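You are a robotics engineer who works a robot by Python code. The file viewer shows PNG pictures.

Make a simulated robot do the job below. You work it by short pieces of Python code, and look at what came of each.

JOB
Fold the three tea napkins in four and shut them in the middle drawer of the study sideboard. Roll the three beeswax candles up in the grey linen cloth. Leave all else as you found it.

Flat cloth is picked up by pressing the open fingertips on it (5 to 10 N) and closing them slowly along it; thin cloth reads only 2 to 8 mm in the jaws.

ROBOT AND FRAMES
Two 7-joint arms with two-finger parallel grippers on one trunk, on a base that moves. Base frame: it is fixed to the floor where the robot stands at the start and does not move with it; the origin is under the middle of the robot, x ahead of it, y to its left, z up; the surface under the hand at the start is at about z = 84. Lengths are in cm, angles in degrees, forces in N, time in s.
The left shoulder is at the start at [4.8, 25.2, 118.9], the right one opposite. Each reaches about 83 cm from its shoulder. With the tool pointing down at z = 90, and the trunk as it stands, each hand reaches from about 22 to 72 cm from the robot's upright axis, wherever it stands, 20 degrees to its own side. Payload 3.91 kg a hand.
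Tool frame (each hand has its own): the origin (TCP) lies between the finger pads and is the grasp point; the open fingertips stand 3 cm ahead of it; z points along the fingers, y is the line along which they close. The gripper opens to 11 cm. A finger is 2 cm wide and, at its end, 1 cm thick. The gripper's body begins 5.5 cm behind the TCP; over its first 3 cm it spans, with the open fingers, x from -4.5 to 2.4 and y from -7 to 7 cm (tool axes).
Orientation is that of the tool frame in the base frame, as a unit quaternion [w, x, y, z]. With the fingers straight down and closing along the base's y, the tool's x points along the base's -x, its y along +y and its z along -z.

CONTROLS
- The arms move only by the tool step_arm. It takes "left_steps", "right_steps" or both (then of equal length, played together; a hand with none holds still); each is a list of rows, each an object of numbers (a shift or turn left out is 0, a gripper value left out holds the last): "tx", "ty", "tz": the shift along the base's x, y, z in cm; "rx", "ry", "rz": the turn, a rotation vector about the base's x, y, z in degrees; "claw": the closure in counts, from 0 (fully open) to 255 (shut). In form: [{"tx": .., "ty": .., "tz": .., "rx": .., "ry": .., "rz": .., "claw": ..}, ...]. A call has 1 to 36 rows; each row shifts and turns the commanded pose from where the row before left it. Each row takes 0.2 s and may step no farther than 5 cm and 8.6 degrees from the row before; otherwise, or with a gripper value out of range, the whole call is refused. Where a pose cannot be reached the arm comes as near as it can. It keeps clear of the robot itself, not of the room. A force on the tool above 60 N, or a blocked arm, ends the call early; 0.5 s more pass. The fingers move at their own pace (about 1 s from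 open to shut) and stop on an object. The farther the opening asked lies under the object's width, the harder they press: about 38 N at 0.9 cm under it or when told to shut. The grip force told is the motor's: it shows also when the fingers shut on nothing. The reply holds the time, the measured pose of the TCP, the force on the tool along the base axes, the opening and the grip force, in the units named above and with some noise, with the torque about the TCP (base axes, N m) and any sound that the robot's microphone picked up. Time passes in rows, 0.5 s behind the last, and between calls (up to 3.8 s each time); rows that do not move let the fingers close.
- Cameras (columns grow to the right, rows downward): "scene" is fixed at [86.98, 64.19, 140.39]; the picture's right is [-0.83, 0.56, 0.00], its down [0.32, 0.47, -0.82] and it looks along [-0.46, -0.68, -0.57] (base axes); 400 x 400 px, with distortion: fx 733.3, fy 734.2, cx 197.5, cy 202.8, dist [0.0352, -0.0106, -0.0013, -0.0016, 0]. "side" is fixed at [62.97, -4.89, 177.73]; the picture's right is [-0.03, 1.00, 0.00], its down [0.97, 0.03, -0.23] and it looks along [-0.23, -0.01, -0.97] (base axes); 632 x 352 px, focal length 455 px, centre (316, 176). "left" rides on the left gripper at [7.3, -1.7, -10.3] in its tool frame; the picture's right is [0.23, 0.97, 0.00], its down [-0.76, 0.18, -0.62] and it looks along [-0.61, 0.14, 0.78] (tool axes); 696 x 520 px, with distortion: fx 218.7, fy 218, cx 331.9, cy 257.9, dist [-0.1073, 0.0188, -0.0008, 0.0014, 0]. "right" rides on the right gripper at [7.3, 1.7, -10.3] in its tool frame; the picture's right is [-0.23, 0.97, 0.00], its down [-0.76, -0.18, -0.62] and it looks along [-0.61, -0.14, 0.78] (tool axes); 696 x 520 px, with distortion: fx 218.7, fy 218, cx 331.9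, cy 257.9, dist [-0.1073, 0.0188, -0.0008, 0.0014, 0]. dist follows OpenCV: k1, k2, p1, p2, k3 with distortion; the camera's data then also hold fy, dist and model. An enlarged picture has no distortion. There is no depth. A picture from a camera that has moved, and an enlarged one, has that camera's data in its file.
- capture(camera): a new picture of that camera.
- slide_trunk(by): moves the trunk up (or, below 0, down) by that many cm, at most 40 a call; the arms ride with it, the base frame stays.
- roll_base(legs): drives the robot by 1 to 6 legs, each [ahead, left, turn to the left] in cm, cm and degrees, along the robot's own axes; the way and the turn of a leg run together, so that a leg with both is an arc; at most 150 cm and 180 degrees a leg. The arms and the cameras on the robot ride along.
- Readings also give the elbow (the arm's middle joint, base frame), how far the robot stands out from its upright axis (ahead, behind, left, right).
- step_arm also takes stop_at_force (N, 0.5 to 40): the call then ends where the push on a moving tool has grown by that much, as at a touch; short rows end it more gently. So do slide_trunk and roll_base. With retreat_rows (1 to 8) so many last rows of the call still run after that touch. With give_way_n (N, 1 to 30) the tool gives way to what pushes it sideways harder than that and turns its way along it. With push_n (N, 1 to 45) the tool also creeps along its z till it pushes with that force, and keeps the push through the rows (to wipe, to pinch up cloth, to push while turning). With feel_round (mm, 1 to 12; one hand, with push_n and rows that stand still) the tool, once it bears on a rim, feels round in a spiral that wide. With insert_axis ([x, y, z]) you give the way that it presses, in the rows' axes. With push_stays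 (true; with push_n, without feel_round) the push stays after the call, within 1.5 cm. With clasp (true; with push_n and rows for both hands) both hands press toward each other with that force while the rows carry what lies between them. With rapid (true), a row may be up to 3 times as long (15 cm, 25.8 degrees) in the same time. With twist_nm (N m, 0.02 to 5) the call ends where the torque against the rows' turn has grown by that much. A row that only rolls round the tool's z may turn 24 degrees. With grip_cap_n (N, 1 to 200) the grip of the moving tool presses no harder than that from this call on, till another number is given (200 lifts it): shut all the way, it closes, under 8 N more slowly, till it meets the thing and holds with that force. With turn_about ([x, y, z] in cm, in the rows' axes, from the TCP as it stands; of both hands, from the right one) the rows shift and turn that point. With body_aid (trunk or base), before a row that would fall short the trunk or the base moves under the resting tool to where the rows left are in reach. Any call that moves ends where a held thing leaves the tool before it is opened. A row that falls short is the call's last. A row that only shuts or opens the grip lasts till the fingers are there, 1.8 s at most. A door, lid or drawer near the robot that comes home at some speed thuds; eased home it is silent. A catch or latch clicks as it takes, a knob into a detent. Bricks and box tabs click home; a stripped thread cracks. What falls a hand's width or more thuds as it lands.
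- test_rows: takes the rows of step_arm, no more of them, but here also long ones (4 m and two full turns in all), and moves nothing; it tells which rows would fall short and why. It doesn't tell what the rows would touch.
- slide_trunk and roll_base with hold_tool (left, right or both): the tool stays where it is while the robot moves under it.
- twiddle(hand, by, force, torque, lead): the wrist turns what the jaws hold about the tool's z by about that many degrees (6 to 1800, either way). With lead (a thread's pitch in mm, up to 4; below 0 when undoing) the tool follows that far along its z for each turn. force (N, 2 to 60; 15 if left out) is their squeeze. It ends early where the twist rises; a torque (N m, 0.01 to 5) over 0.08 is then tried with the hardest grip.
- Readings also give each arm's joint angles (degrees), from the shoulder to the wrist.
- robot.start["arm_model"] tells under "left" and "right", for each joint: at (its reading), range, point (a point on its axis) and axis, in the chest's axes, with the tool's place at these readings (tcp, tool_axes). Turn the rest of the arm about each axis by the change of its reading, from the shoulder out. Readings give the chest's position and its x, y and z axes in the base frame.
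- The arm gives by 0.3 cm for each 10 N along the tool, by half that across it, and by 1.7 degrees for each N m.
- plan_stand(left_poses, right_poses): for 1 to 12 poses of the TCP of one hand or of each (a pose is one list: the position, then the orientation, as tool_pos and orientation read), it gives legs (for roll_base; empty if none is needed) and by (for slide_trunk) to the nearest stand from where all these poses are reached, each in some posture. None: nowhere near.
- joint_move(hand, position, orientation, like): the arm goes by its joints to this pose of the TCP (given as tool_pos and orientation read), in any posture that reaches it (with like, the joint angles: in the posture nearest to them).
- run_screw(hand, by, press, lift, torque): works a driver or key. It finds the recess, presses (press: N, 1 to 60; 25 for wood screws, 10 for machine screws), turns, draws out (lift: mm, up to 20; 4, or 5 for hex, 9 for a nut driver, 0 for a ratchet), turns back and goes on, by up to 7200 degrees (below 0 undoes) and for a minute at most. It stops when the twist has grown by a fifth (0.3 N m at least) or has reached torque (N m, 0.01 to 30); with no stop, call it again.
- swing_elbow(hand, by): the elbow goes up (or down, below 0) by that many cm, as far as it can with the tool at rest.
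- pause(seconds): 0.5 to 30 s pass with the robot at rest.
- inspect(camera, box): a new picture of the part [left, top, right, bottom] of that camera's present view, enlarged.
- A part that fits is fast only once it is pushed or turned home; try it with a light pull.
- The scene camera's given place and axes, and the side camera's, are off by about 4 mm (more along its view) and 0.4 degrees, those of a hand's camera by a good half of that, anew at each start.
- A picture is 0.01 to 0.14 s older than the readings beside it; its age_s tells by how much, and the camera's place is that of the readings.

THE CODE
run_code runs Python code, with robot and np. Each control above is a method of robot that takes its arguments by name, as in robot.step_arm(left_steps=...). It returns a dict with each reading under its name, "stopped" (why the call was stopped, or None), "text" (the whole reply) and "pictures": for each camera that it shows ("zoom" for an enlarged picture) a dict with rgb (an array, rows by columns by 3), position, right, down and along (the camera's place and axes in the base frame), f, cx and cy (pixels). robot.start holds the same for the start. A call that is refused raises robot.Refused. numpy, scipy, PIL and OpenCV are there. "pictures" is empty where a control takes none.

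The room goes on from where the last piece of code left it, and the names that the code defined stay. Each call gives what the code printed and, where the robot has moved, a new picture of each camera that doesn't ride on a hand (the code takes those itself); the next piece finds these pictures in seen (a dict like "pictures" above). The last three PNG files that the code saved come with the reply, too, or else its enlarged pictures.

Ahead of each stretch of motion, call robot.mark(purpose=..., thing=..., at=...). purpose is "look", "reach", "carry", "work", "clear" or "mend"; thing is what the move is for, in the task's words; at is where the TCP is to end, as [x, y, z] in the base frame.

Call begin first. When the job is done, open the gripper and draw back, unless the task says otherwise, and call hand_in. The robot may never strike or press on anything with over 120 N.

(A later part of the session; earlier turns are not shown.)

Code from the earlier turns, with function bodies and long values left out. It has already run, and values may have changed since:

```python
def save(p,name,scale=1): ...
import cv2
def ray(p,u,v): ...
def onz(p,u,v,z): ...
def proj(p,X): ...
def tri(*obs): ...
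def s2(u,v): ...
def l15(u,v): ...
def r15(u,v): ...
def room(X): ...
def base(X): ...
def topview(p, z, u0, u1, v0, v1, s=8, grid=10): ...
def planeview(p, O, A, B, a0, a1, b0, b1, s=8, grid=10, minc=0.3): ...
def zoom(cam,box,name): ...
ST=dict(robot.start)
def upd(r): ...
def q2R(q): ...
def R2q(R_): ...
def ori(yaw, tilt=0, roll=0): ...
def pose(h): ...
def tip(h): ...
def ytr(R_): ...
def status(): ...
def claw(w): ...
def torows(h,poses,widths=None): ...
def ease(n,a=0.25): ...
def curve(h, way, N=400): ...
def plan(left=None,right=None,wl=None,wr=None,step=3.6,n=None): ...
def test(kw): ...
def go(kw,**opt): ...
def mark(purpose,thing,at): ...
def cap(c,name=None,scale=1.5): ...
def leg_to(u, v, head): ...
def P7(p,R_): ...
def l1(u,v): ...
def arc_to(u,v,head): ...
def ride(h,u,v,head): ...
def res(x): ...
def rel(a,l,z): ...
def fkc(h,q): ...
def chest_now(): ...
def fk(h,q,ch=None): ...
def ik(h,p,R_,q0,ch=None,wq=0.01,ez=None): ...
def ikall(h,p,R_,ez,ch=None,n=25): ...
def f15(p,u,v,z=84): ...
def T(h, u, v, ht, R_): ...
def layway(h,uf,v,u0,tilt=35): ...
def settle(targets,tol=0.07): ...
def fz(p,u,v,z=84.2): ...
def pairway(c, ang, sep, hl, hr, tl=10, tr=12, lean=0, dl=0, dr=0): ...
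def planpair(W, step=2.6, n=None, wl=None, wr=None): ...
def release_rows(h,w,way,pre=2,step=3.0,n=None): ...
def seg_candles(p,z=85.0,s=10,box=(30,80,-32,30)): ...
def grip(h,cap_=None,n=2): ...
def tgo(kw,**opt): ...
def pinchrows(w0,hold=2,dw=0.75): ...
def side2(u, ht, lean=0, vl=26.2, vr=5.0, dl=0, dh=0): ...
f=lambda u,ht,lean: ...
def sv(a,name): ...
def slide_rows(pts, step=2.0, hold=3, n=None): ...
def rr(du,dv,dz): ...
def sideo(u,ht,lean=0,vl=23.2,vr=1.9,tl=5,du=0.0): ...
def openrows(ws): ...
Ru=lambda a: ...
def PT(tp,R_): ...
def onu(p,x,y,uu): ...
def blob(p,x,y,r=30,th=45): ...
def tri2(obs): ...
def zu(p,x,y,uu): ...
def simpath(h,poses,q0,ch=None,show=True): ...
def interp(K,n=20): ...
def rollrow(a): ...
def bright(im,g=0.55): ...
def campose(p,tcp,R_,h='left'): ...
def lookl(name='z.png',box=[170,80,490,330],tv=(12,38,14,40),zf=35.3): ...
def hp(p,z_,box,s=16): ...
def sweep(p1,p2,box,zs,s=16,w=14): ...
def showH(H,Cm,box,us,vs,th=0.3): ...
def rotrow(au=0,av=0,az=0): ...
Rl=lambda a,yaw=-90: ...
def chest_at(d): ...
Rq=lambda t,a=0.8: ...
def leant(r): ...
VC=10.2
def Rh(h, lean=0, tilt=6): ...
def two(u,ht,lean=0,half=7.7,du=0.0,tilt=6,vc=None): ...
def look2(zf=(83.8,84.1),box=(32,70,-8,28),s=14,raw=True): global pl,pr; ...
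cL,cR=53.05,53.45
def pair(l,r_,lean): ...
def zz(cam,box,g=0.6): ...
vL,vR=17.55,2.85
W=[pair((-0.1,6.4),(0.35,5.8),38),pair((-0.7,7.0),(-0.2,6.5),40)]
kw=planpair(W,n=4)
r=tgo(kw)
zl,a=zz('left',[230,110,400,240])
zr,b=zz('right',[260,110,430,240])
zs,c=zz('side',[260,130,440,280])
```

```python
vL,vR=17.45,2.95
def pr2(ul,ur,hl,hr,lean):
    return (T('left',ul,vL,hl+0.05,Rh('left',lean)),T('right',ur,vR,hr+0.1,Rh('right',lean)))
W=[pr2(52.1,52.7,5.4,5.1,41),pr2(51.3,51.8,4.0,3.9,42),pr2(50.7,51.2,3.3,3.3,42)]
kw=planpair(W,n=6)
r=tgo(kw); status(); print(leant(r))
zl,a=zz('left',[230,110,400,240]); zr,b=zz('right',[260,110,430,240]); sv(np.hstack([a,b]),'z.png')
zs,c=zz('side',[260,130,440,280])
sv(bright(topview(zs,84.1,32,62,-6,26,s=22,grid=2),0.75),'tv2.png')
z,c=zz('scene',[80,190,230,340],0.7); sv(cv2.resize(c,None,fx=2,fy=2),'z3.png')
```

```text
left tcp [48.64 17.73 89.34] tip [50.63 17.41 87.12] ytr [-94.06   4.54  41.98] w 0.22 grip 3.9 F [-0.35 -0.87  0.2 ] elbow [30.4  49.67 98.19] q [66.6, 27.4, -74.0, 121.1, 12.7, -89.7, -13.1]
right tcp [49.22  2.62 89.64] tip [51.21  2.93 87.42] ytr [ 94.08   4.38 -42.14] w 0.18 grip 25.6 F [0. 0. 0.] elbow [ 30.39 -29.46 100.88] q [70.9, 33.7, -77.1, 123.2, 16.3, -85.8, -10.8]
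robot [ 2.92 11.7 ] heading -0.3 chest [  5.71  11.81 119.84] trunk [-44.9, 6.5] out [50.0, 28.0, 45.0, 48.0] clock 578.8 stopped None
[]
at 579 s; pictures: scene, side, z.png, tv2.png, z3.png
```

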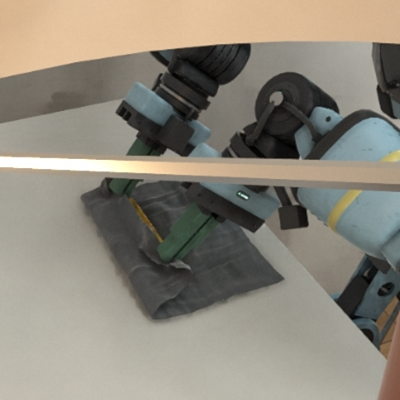

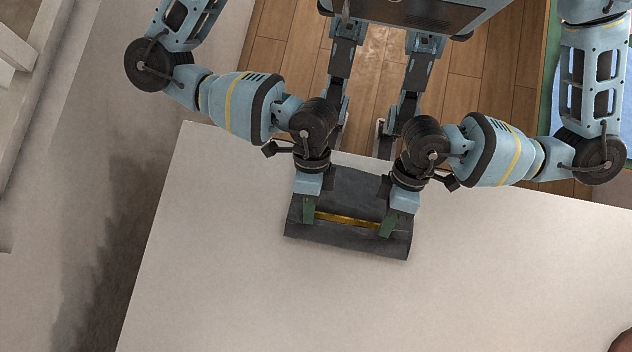

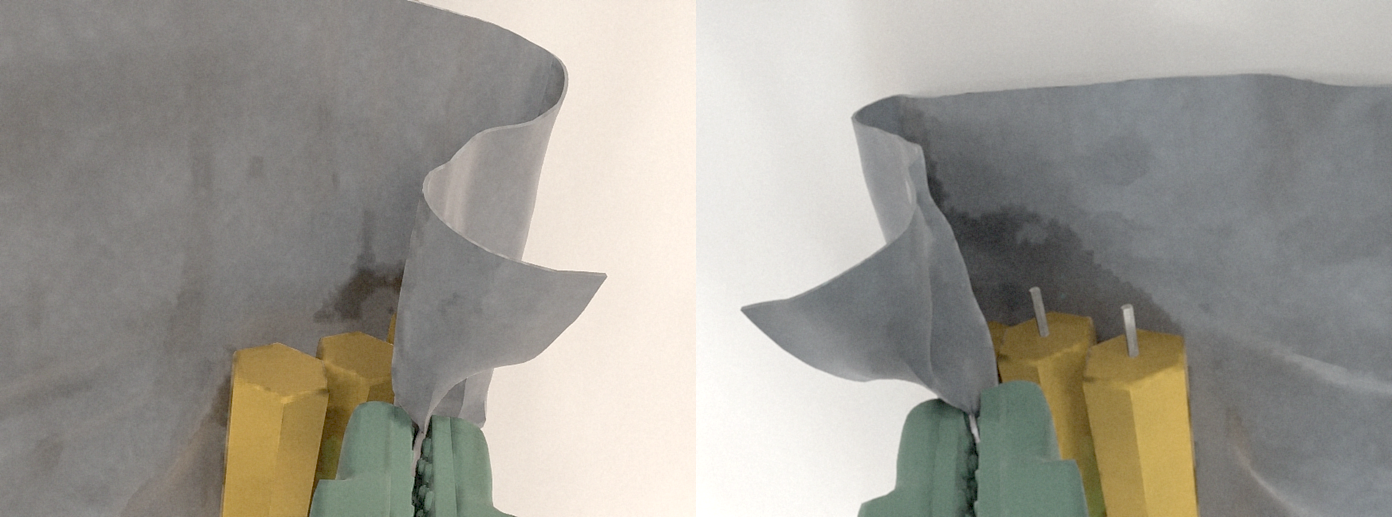

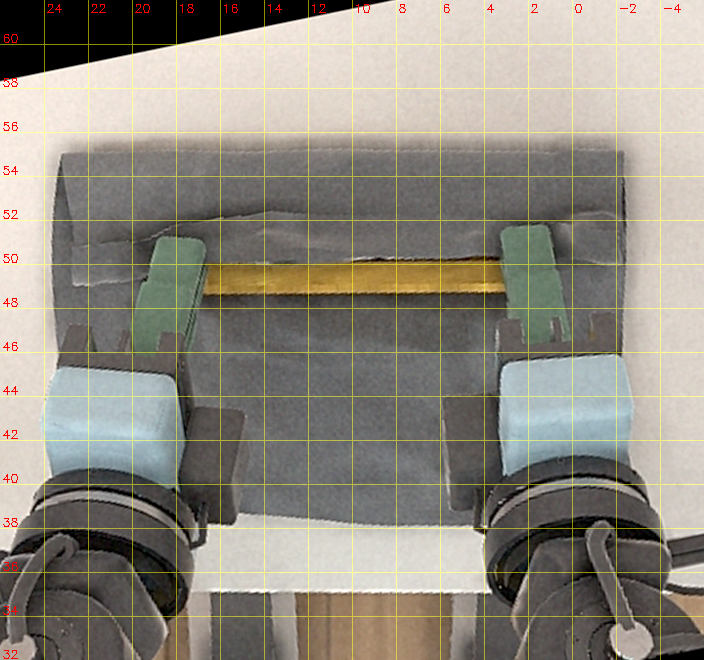

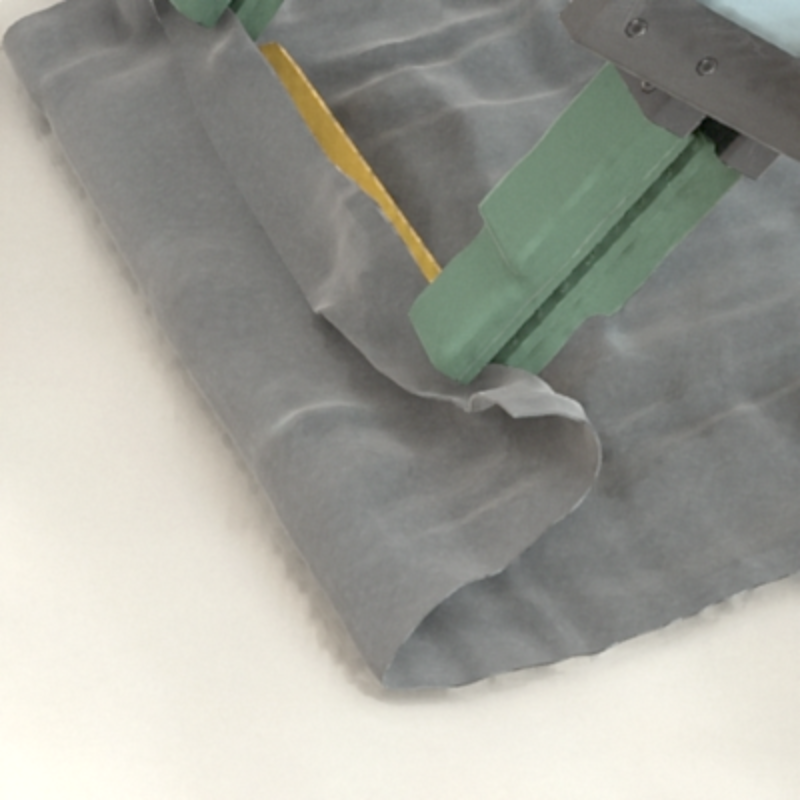

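```python
W=[pr2(50.0,50.5,3.5,3.5,33),pr2(48.6,49.0,3.1,3.1,20),pr2(47.0,47.3,2.9,2.9,11),pr2(44.5,44.5,3.2,3.2,4)]
kw=planpair(W,n=12,wl=1.8,wr=1.8)
for h in('left','right'):
    kw[h+'_steps']=[dict(claw=claw(1.8),tz=0.15),dict(claw=claw(1.8),tz=0.1),dict(claw=claw(1.8))]+kw[h+'_steps']
    kw[h+'_steps'][3]['tz']-=0.125; kw[h+'_steps'][4]['tz']-=0.125
mark('clear','grey linen cloth',W[-1][1][0])
r=tgo(kw); status(); print(leant(r))
zl,a=zz('left',[260,100,520,300]); zr,b=zz('right',[140,100,400,300]); sv(np.hstack([a,b]),'z.png')
zs,c=zz('side',[260,130,440,280])
sv(bright(topview(zs,84.1,32,62,-6,26,s=22,grid=2),0.75),'tv2.png')
z,c=zz('scene',[80,180,240,340],0.7); sv(cv2.resize(c,None,fx=2,fy=2),'z3.png')
```

```text
left tcp [44.32 17.77 89.87] tip [44.55 17.44 86.9 ] ytr [-90.53   6.19   4.41] w 1.81 grip 0.1 F [ 0.42 -0.64 -0.7 ] elbow [ 33.2   48.02 100.7 ] q [72.6, 24.1, -65.3, 112.6, 56.8, -100.9, -14.9]
right tcp [44.23  2.69 90.28] tip [44.45  2.98 87.3 ] ytr [90.33  5.57 -4.25] w 1.78 grip 0.1 F [ 0.15 -0.28 -0.1 ] elbow [ 32.57 -27.34 101.89] q [74.0, 29.3, -65.9, 115.4, 59.7, -99.6, -15.7]
robot [ 2.92 11.7 ] heading -0.3 chest [  5.72  11.81 119.82] trunk [-44.9, 6.5] out [47.0, 28.0, 43.0, 46.0] clock 582.4 stopped None
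[]
at 582 s; pictures: scene, side, z.png, tv2.png, z3.png
```

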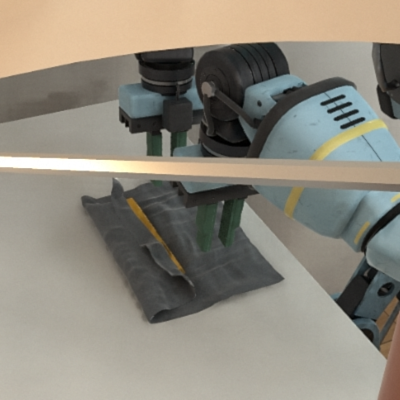

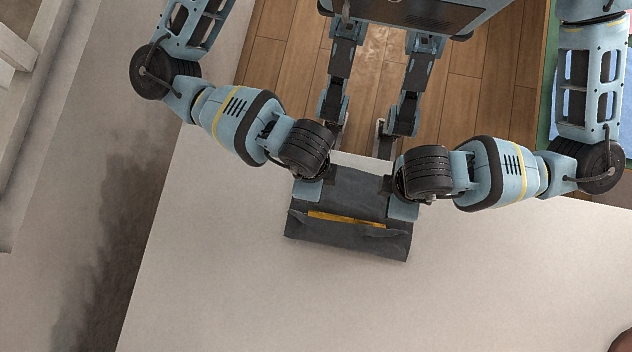

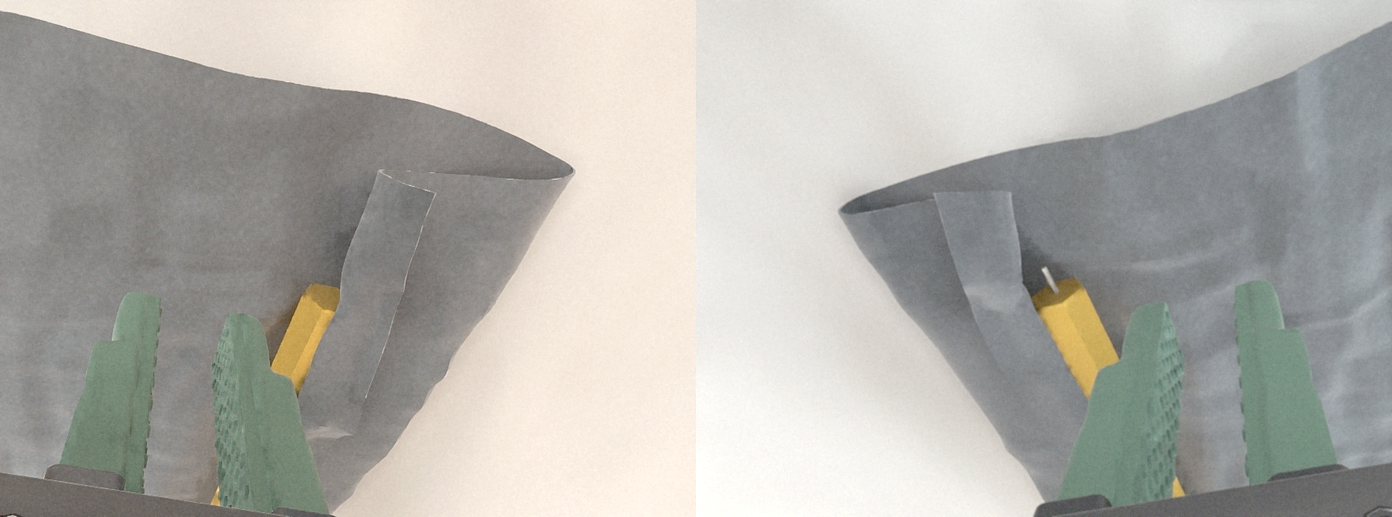

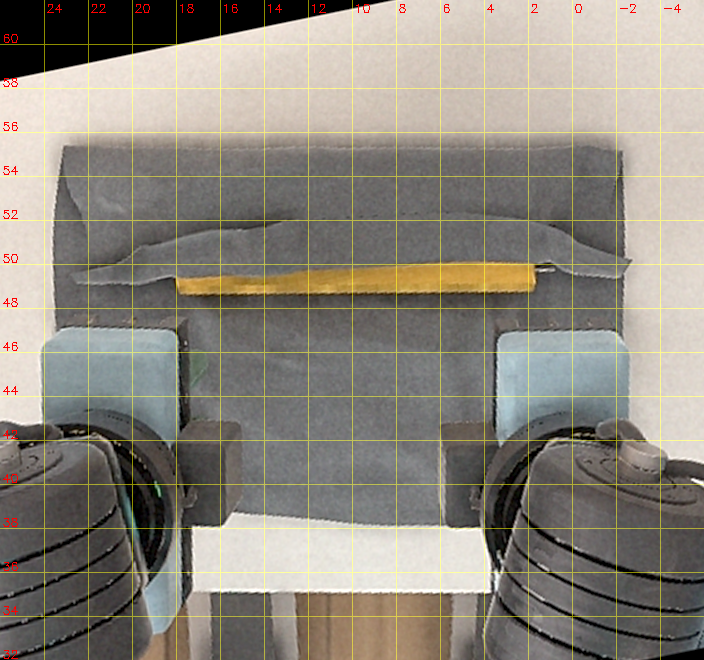

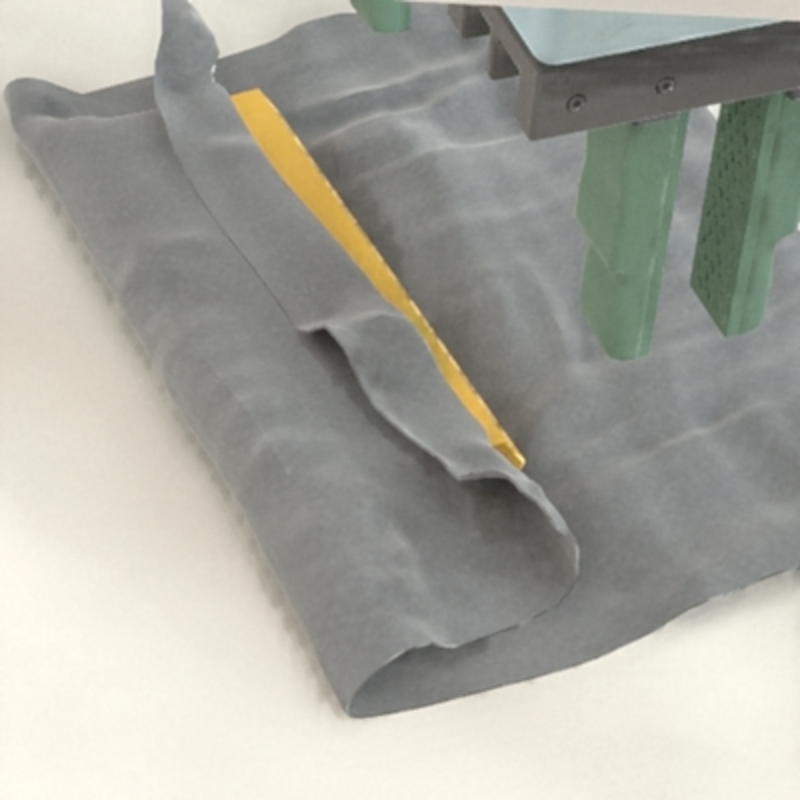

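```python
zs_,c=zz('side',[270,190,425,270],0.7); sv(cv2.resize(c,None,fx=2,fy=2,interpolation=cv2.INTER_CUBIC),'z1.png')
zc_,c=zz('scene',[70,170,220,330],0.7); sv(cv2.resize(c,None,fx=2.4,fy=2.4,interpolation=cv2.INTER_CUBIC),'z2.png')
zl_,a=zz('left',[340,140,500,280]); zr_,b=zz('right',[170,140,330,280]); sv(np.hstack([a,b]),'z3.png'); print(a.shape,b.shape,zs_['rgb'].shape,zc_['rgb'].shape)
```

```text
(517, 696, 3) (517, 696, 3) (352, 632, 3) (400, 400, 3)
at 582 s; pictures: z1.png, z2.png, z3.png
```

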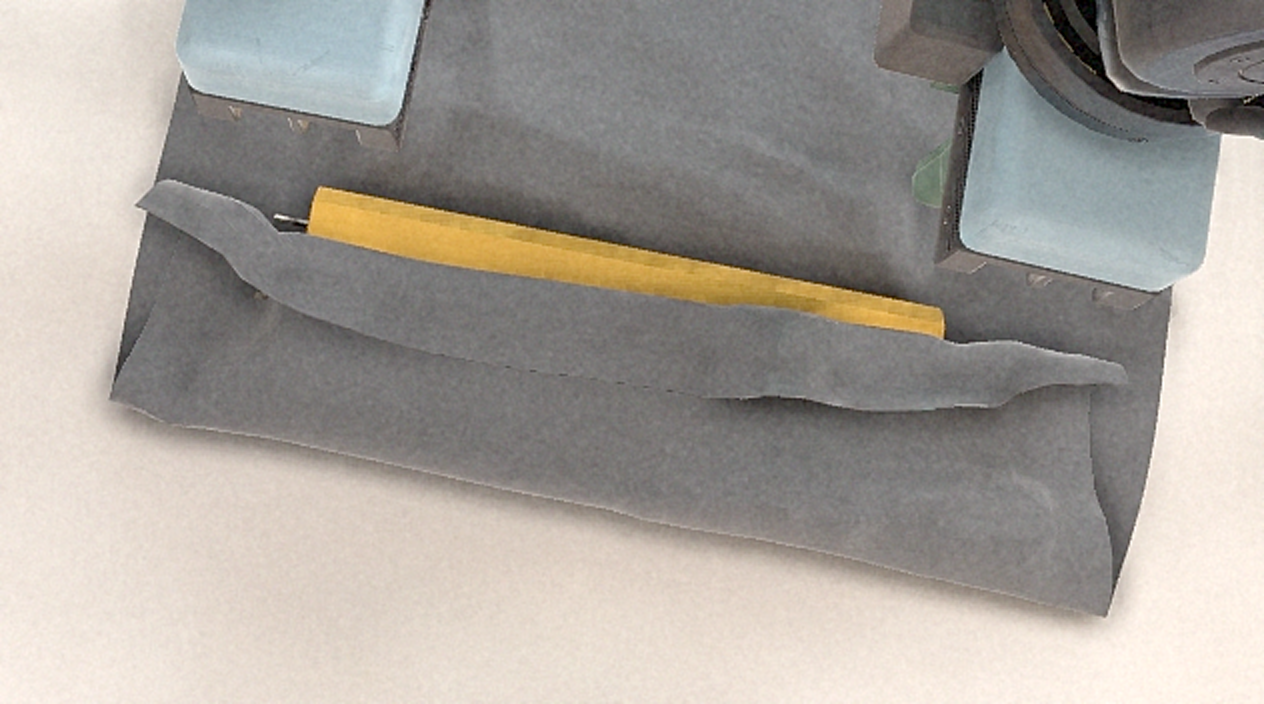

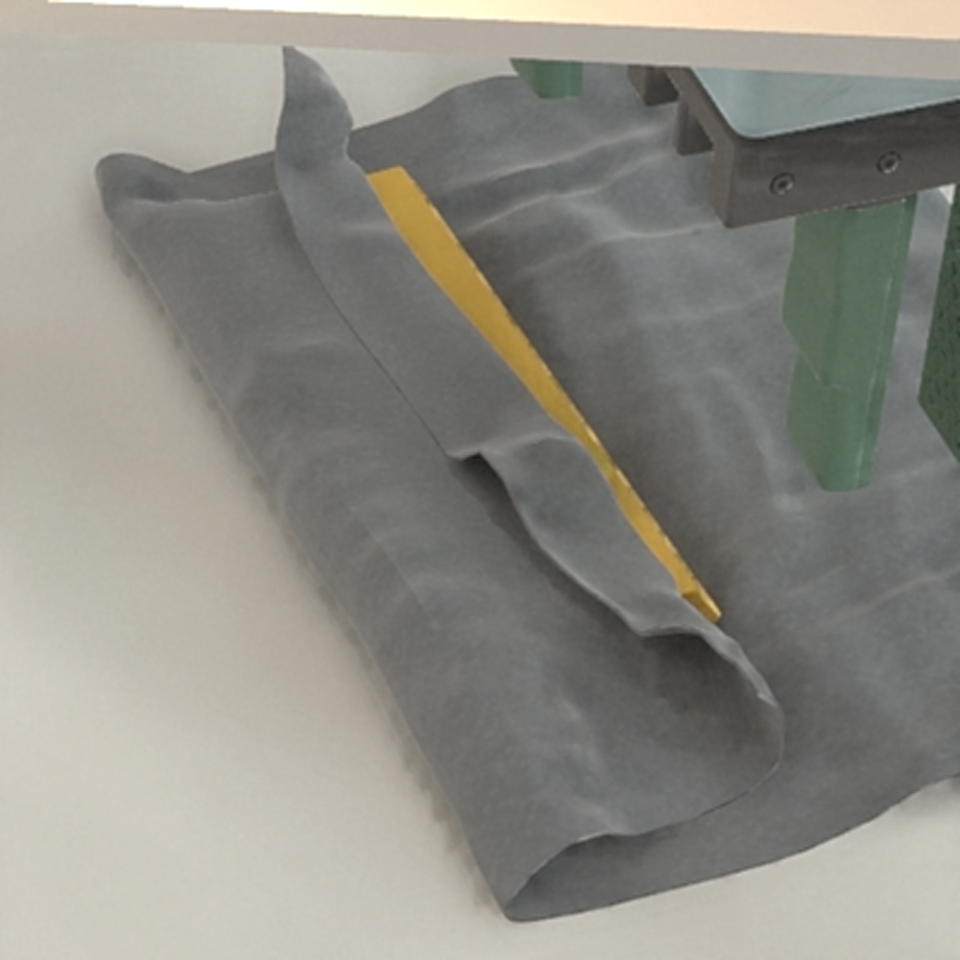

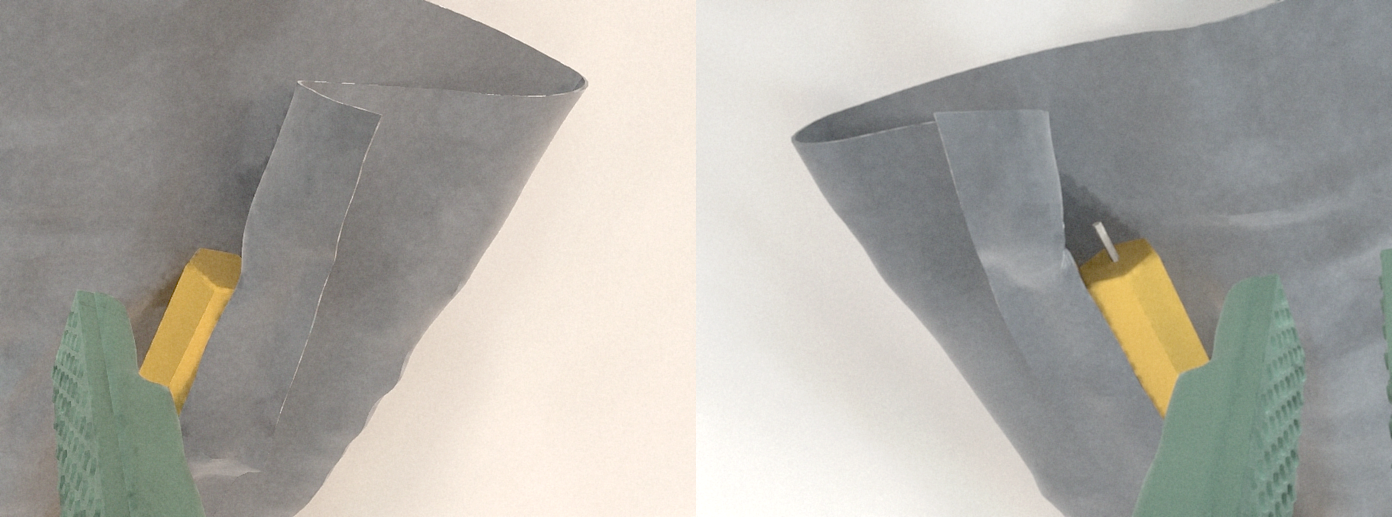

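```python
S=lambda x,y:(zs_,x/2,y/2); C=lambda x,y:(zc_,x/2.4,y/2.4)
print('L corner',tri2([S(1128,383),C(762,700),(zl_,381,115)]), tri2([S(1128,383),(zl_,381,115)]))
print('L fold end',tri2([C(783,755),(zl_,300,82)]))
print('L edge v20',tri2([S(1003,405),C(643,634),(zl_,333,260)]))
print('L far fold',tri2([S(1106,615),C(510,918),(zl_,586,82)]))
print('R corner',tri2([S(137,207),C(286,46),(zr_,935-696,112)]), tri2([S(137,207),(zr_,935-696,112)]))
print('R fold end',tri2([S(163,181),(zr_,1048-696,111)]))
print('R edge v1',tri2([S(232,265),C(277,160),(zr_,987-696,268)]))
print('R far fold',tri2([S(111,398),C(97,165),(zr_,794-696,138)]))
print('kink',tri2([S(720,398),C(455,458)]))
print('c1 L end',tri2([S(944,312),(zl_,200,250)]),'c1 R end',tri2([S(319,188),(zr_,1143-696,239)]))
```

```text
L corner (array([49.9 , 22.47, 86.21]), [0.07723838593585217, 0.01430433200860203, 0.07409097345519419]) (array([49.9 , 22.47, 86.23]), [0.07503933692044375, 0.07503933692044612])
L fold end (array([49.26, 22.15, 84.26]), [0.08171789977416428, 0.08171789977415858])
L edge v20 (array([50.97, 19.48, 85.82]), [0.058124086016860636, 0.0485080564242756, 0.058982359389308514])
L far fold (array([55.35, 23.3 , 83.66]), [0.08154186469336425, 0.07685213912851357, 0.0850617739838014])
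R corner (array([50.73, -2.33, 86.28]), [0.20635120997442533, 0.23470047829003648, 0.28310821603550945]) (array([50.64, -2.43, 86.86]), [0.06507375704548404, 0.06507375704549234])
R fold end (array([49.55, -1.84, 85.4 ]), [0.19026642239870434, 0.1902664223987007])
R edge v1 (array([51.86,  0.67, 85.75]), [0.672419231713126, 0.5209872760491354, 0.5081394317923362])
R far fold (array([55.34, -2.08, 84.52]), [0.21858492142563923, 0.23769267434701188, 0.2610339084764128])
kink (array([52.21, 12.67, 85.55]), [0.0366618691808862, 0.036661869180880775])
c1 L end (array([48.79, 18.04, 83.92]), [0.10769506020281587, 0.1076950602028201]) c1 R end (array([49.03,  1.72, 84.74]), [0.15490077707075506, 0.15490077707075292])
at 582 s; pictures: none, as the robot has not moved
```

```python
def pq(l,r_,lean,tilt=3):
    return (T('left',l[0],l[1],l[2],Rh('left',lean,tilt)),T('right',r_[0],r_[1],r_[2],Rh('right',lean,tilt)))
W=[pq((47,19.6,4.6),(47.3,0.8,4.6),2,4),pq((49.7,21.4,4.0),(50.3,-1.1,4.2),0),pq((50.0,21.5,1.3),(50.6,-1.2,1.5),0)]
kw=planpair(W,step=2.0,wl=3.6,wr=3.6); print(len(kw['left_steps']))
mark('mend','grey linen cloth',W[-1][1][0])
r=tgo(kw); status(); print(leant(r))
zl,a=zz('left',[240,140,430,280]); zr,b=zz('right',[235,140,425,280]); sv(np.hstack([a,b]),'z.png')
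z,c=zz('scene',[70,180,240,350],0.7); sv(cv2.resize(c,None,fx=2,fy=2),'z3.png')
```

```text
7
left tcp [50.01 21.63 88.  ] tip [49.99 21.48 85.  ] ytr [-90.18   2.79  -0.24] w 3.63 grip 0.0 F [ 0.25 -0.26 -0.1 ] elbow [ 34.49  48.86 103.1 ] q [77.7, 25.7, -67.4, 98.3, 62.9, -97.6, -25.7]
right tcp [50.66 -1.48 88.54] tip [50.67 -1.32 85.54] ytr [90.14  3.1  -0.06] w 3.59 grip 0.1 F [-0.06 -0.21  0.  ] elbow [ 33.21 -27.65 103.3 ] q [76.7, 29.8, -64.6, 99.4, 63.6, -97.8, -29.6]
robot [ 2.92 11.7 ] heading -0.3 chest [  5.71  11.81 119.84] trunk [-44.9, 6.5] out [54.0, 28.0, 44.0, 47.0] clock 584.1 stopped None
[]
at 584 s; pictures: scene, side, z.png, z3.png
```

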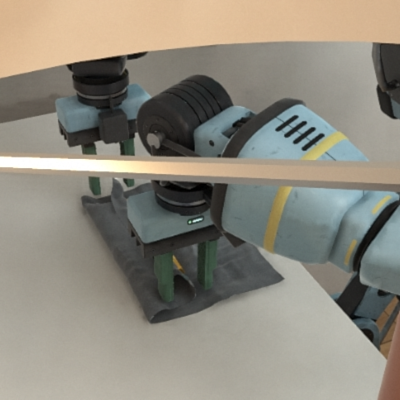

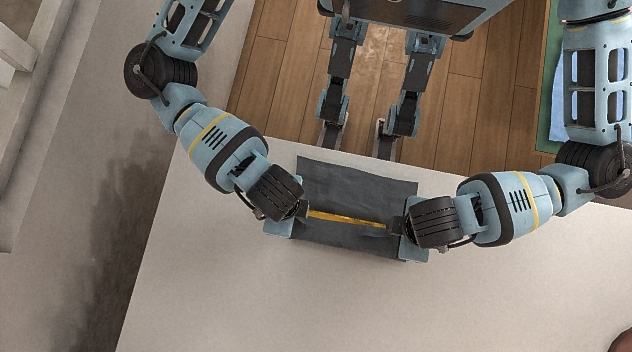

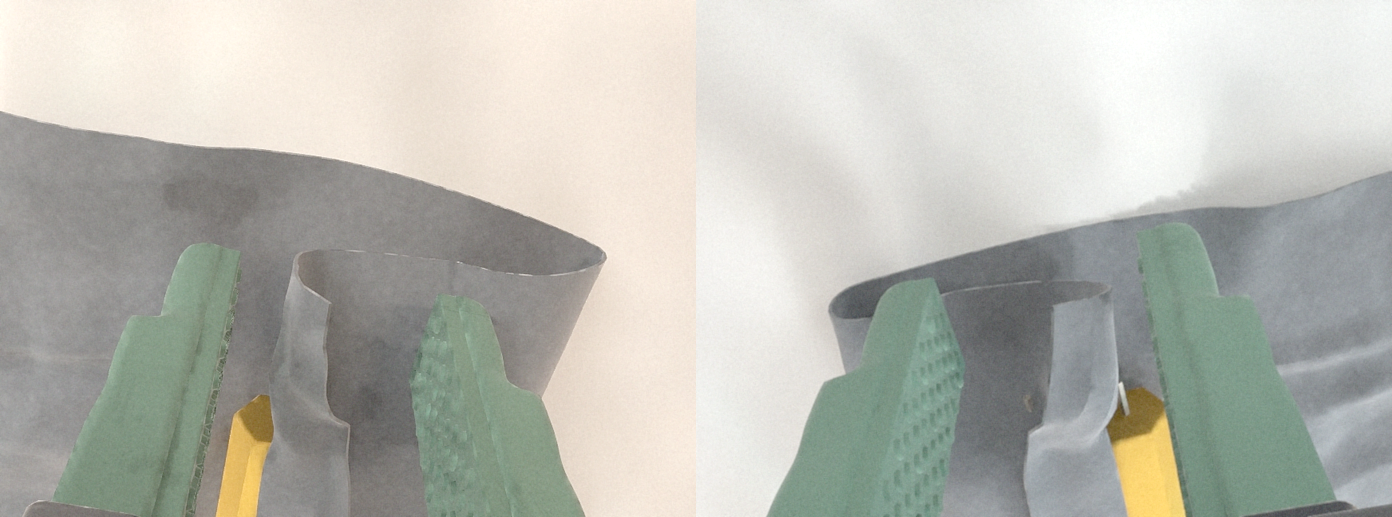

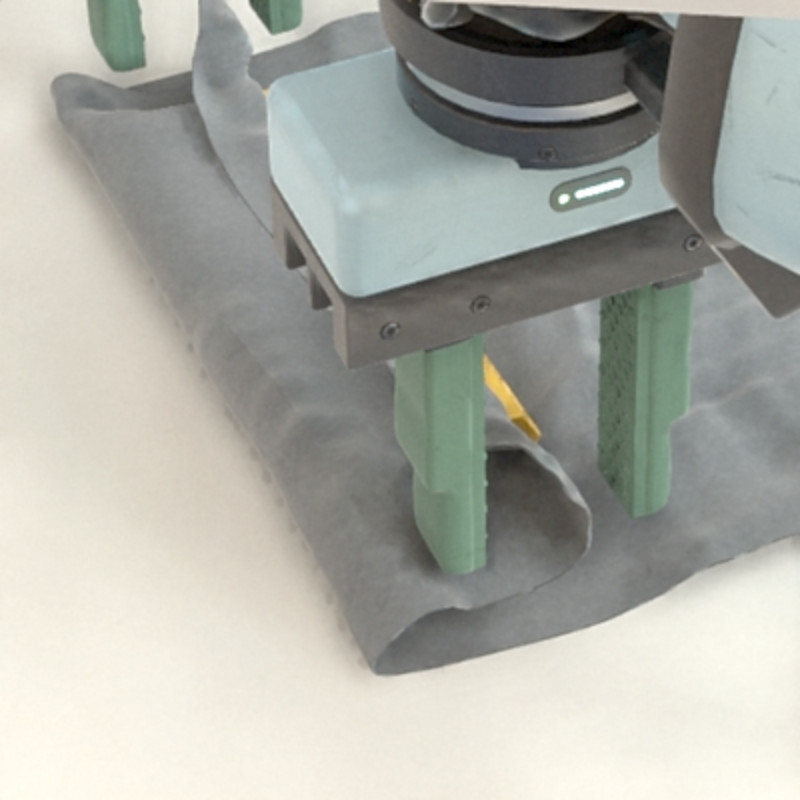

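```python
rows=lambda: [dict(rr(-0.2,0,0),claw=claw(2.2)),dict(rr(-0.15,0,0),claw=255),dict(claw=255)]
r=upd(robot.step_arm(left_steps=rows(),right_steps=rows())); status()
zl,a=zz('left',[240,140,430,280]); zr,b=zz('right',[235,140,425,280]); sv(np.hstack([a,b]),'z.png')
z,c=zz('scene',[70,180,240,350],0.7); sv(cv2.resize(c,None,fx=2,fy=2),'z3.png')
```

```text
left tcp [49.67 21.66 88.01] tip [49.66 21.52 85.01] ytr [-90.18   2.79  -0.24] w 0.18 grip 38.5 F [ 0.45 -0.23 -0.2 ] elbow [ 34.4   49.05 102.99] q [77.4, 26.0, -67.4, 99.1, 62.9, -97.7, -25.2]
right tcp [50.27 -1.38 88.53] tip [50.27 -1.22 85.53] ytr [90.14  3.1  -0.06] w 0.15 grip 38.0 F [ 0.12 -0.08  0.  ] elbow [ 33.14 -27.77 103.2 ] q [76.5, 30.0, -64.7, 100.3, 63.5, -97.9, -29.0]
robot [ 2.92 11.7 ] heading -0.3 chest [  5.71  11.82 119.84] trunk [-44.9, 6.5] out [53.0, 28.0, 45.0, 47.0] clock 584.9 stopped None
at 585 s; pictures: scene, side, z.png, z3.png
```

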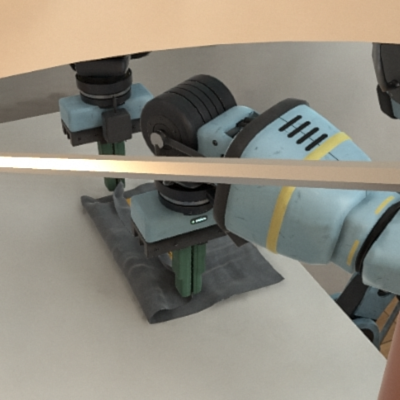

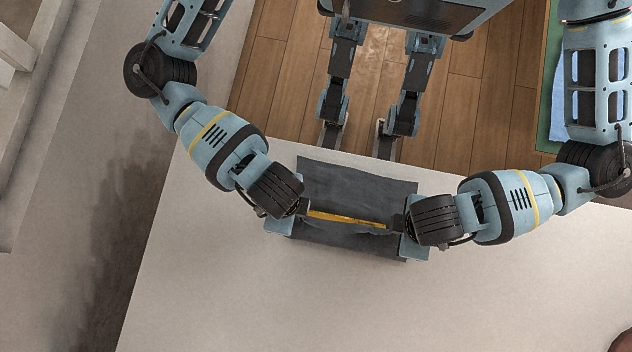

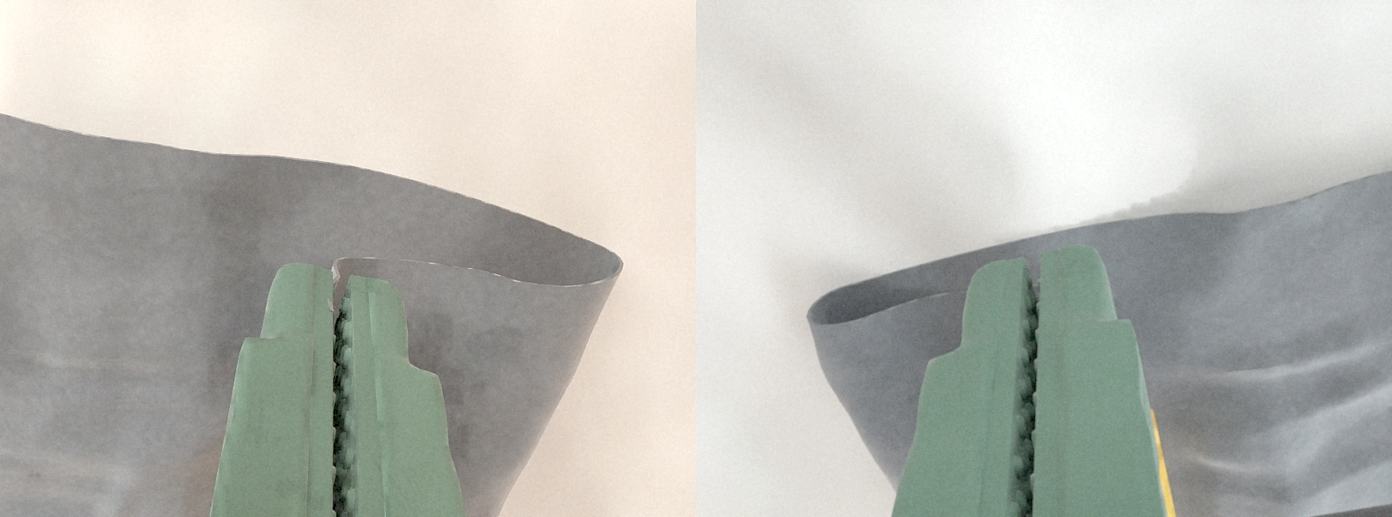

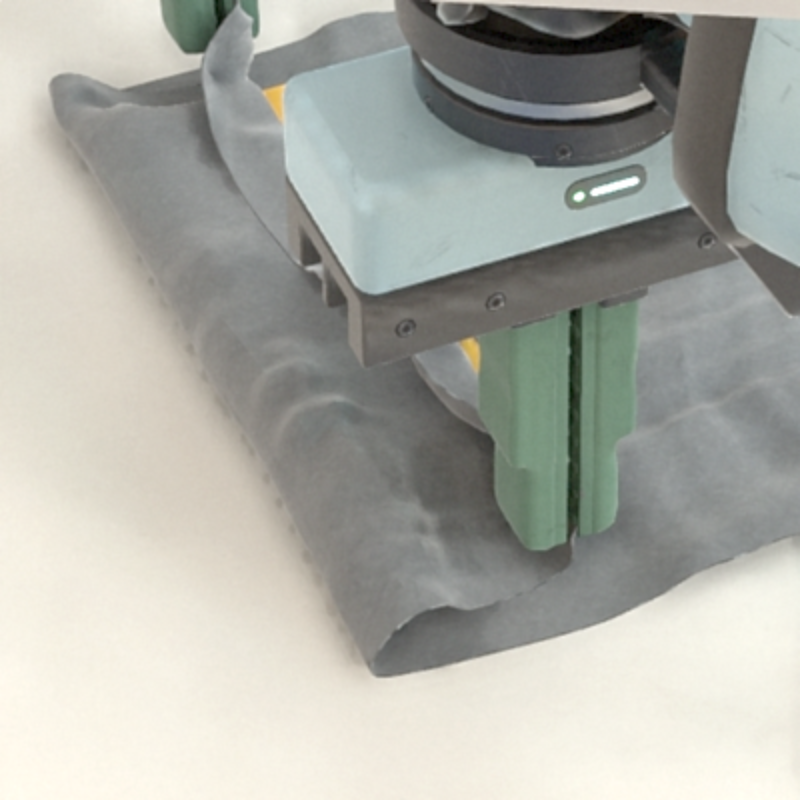

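```python
W=[pq((49.8,21.7,2.7),(50.2,-1.4,2.8),8),pq((49.4,21.95,3.5),(49.7,-1.65,3.5),24),pq((48.6,22.0,3.2),(48.8,-1.7,3.2),38),pq((48.1,21.95,2.4),(48.3,-1.65,2.4),45)]
kw=planpair(W,step=2.2); print(len(kw['left_steps']))
mark('mend','grey linen cloth',W[-1][1][0])
r=tgo(kw); status(); print(leant(r))
zl,a=zz('left',[240,140,430,280]); zr,b=zz('right',[235,140,425,280]); sv(np.hstack([a,b]),'z.png')
zs,c=zz('side',[260,130,440,280]); sv(bright(topview(zs,84.1,32,62,-6,26,s=22,grid=2),0.75),'tv2.png')
z,c=zz('scene',[70,180,240,350],0.7); sv(cv2.resize(c,None,fx=2,fy=2),'z3.png')
```

```text
12
left tcp [45.93 22.1  88.29] tip [48.06 21.93 86.18] ytr [-92.1    2.34  45.24] w 0.18 grip 37.9 F [-0.24 -0.35  0.3 ] elbow [ 29.46  53.88 100.21] q [69.0, 35.5, -83.0, 128.4, 7.3, -90.4, -5.0]
right tcp [46.19 -1.86 88.64] tip [48.31 -1.69 86.52] ytr [ 92.24   2.36 -45.04] w 0.15 grip 37.9 F [-0.31  0.05  0.  ] elbow [ 26.88 -33.12 100.41] q [65.4, 41.2, -77.8, 130.7, 8.3, -86.8, -9.2]
robot [ 2.92 11.7 ] heading -0.3 chest [  5.71  11.81 119.82] trunk [-44.9, 6.5] out [46.0, 28.0, 49.0, 52.0] clock 587.8 stopped None
[]
at 588 s; pictures: scene, side, z.png, tv2.png, z3.png
```

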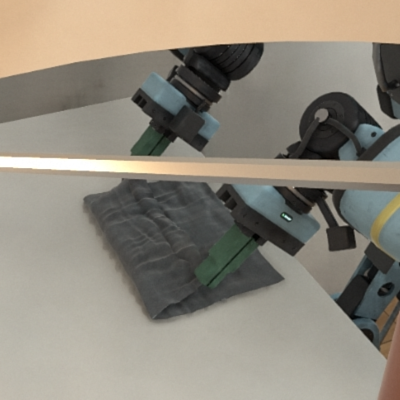

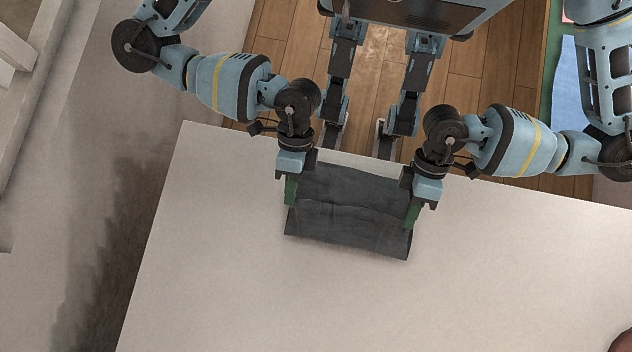

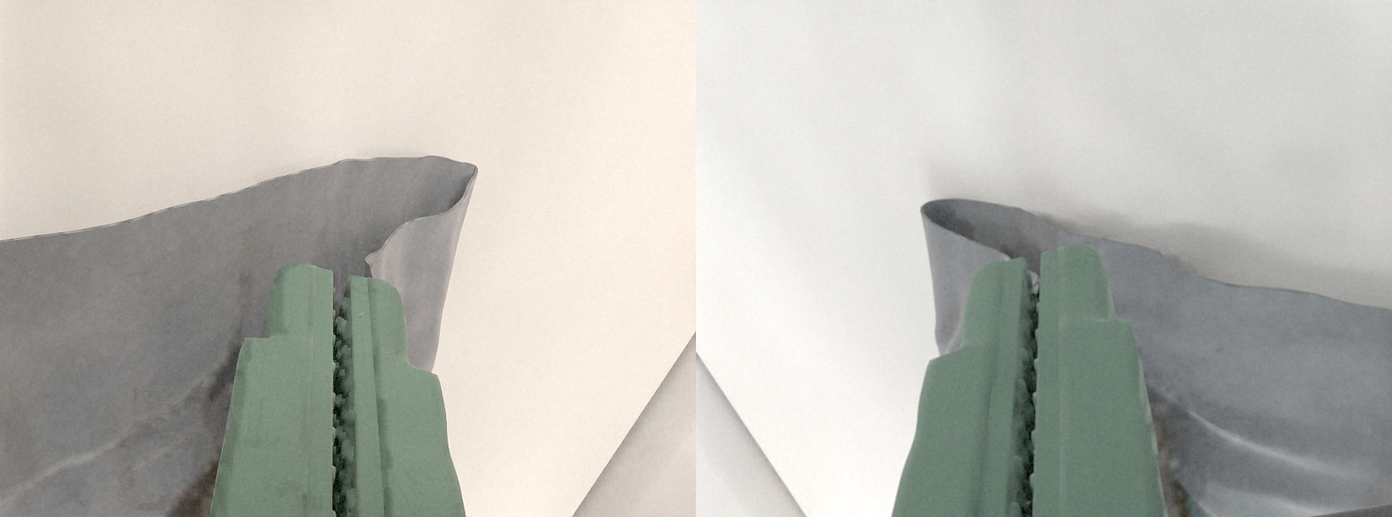

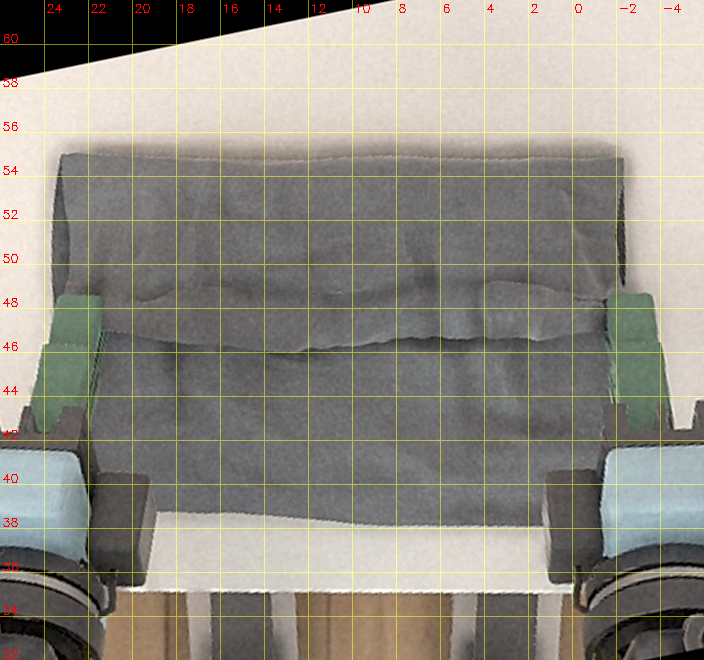

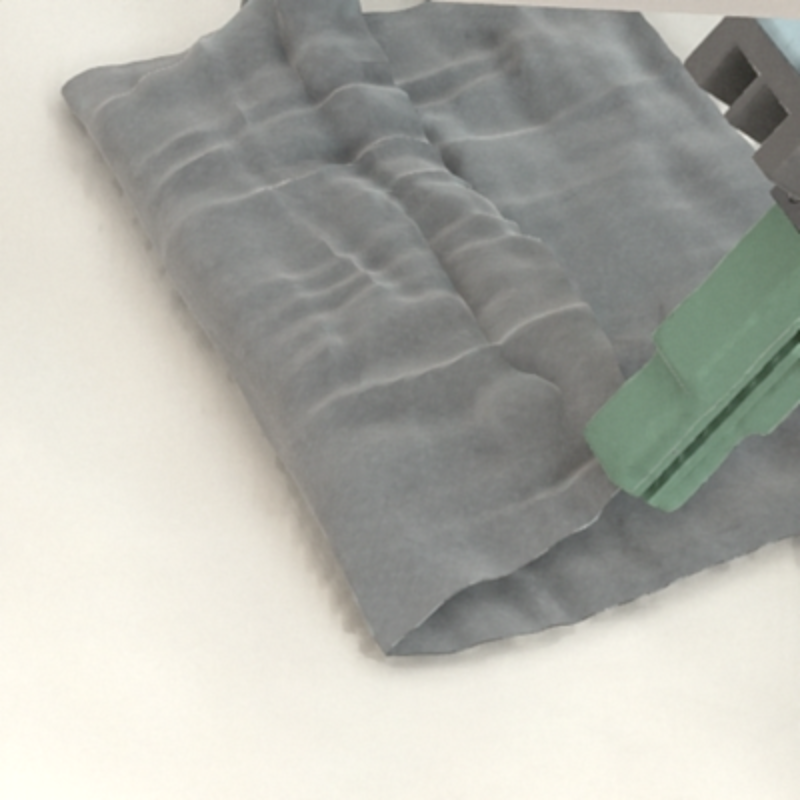

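```python
W=[pq((48.2,21.8,1.4),(48.4,-1.5,1.4),44)]
kw=planpair(W,n=3)
for h in('left','right'): kw[h+'_steps']+=[dict(claw=claw(1.3)),dict(claw=claw(1.3))]
mark('work','grey linen cloth',W[-1][1][0])
r=tgo(kw)
W=[pq((46.8,21.7,2.7),(47.0,-1.4,2.7),38),pq((43.5,19.8,3.2),(43.4,0.5,3.2),16,5),
   (T('left',41.0,VC+7.7,1.3,Rh('left',0)),T('right',40.6,VC-7.7,1.0,Rh('right',0)))]
kw=planpair(W,step=3.0)
for h in('left','right'):
    for i,rw in enumerate(kw[h+'_steps']):
        if i>=3: rw['claw']=claw(3.0)
mark('reach','grey linen cloth',W[-1][1][0])
r=tgo(kw); status(); print(leant(r)); tqr=room(ST['right_wrist_torque']); tql=room(ST['left_wrist_torque'])
look2(box=(33,58,-6,26),s=18)
z,c=zz('scene',[70,180,240,350],0.7); sv(cv2.resize(c,None,fx=2,fy=2),'z3.png')
```

```text
left tcp [40.93 18.18 87.95] tip [40.9  17.85 84.97] ytr [-89.76   6.31  -0.52] w 3.07 grip 0.1 F [ 0.76 -0.27 -0.7 ] elbow [32.15 48.95 99.91] q [70.4, 25.9, -67.5, 115.3, 59.6, -99.9, -11.7]
right tcp [40.52  2.19 88.04] tip [40.51  2.49 85.06] ytr [90.2   5.77  0.09] w 3.07 grip 0.0 F [ 0.02 -0.1  -0.2 ] elbow [ 30.78 -28.16 100.3 ] q [69.4, 30.9, -66.3, 118.9, 60.2, -99.9, -13.9]
robot [ 2.91 11.71] heading -0.3 chest [  5.71  11.84 119.87] trunk [-44.9, 6.5] out [44.0, 28.0, 44.0, 47.0] clock 591.7 stopped None
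[]
at 592 s; pictures: scene, side, hands.png, tv.png, z3.png
```

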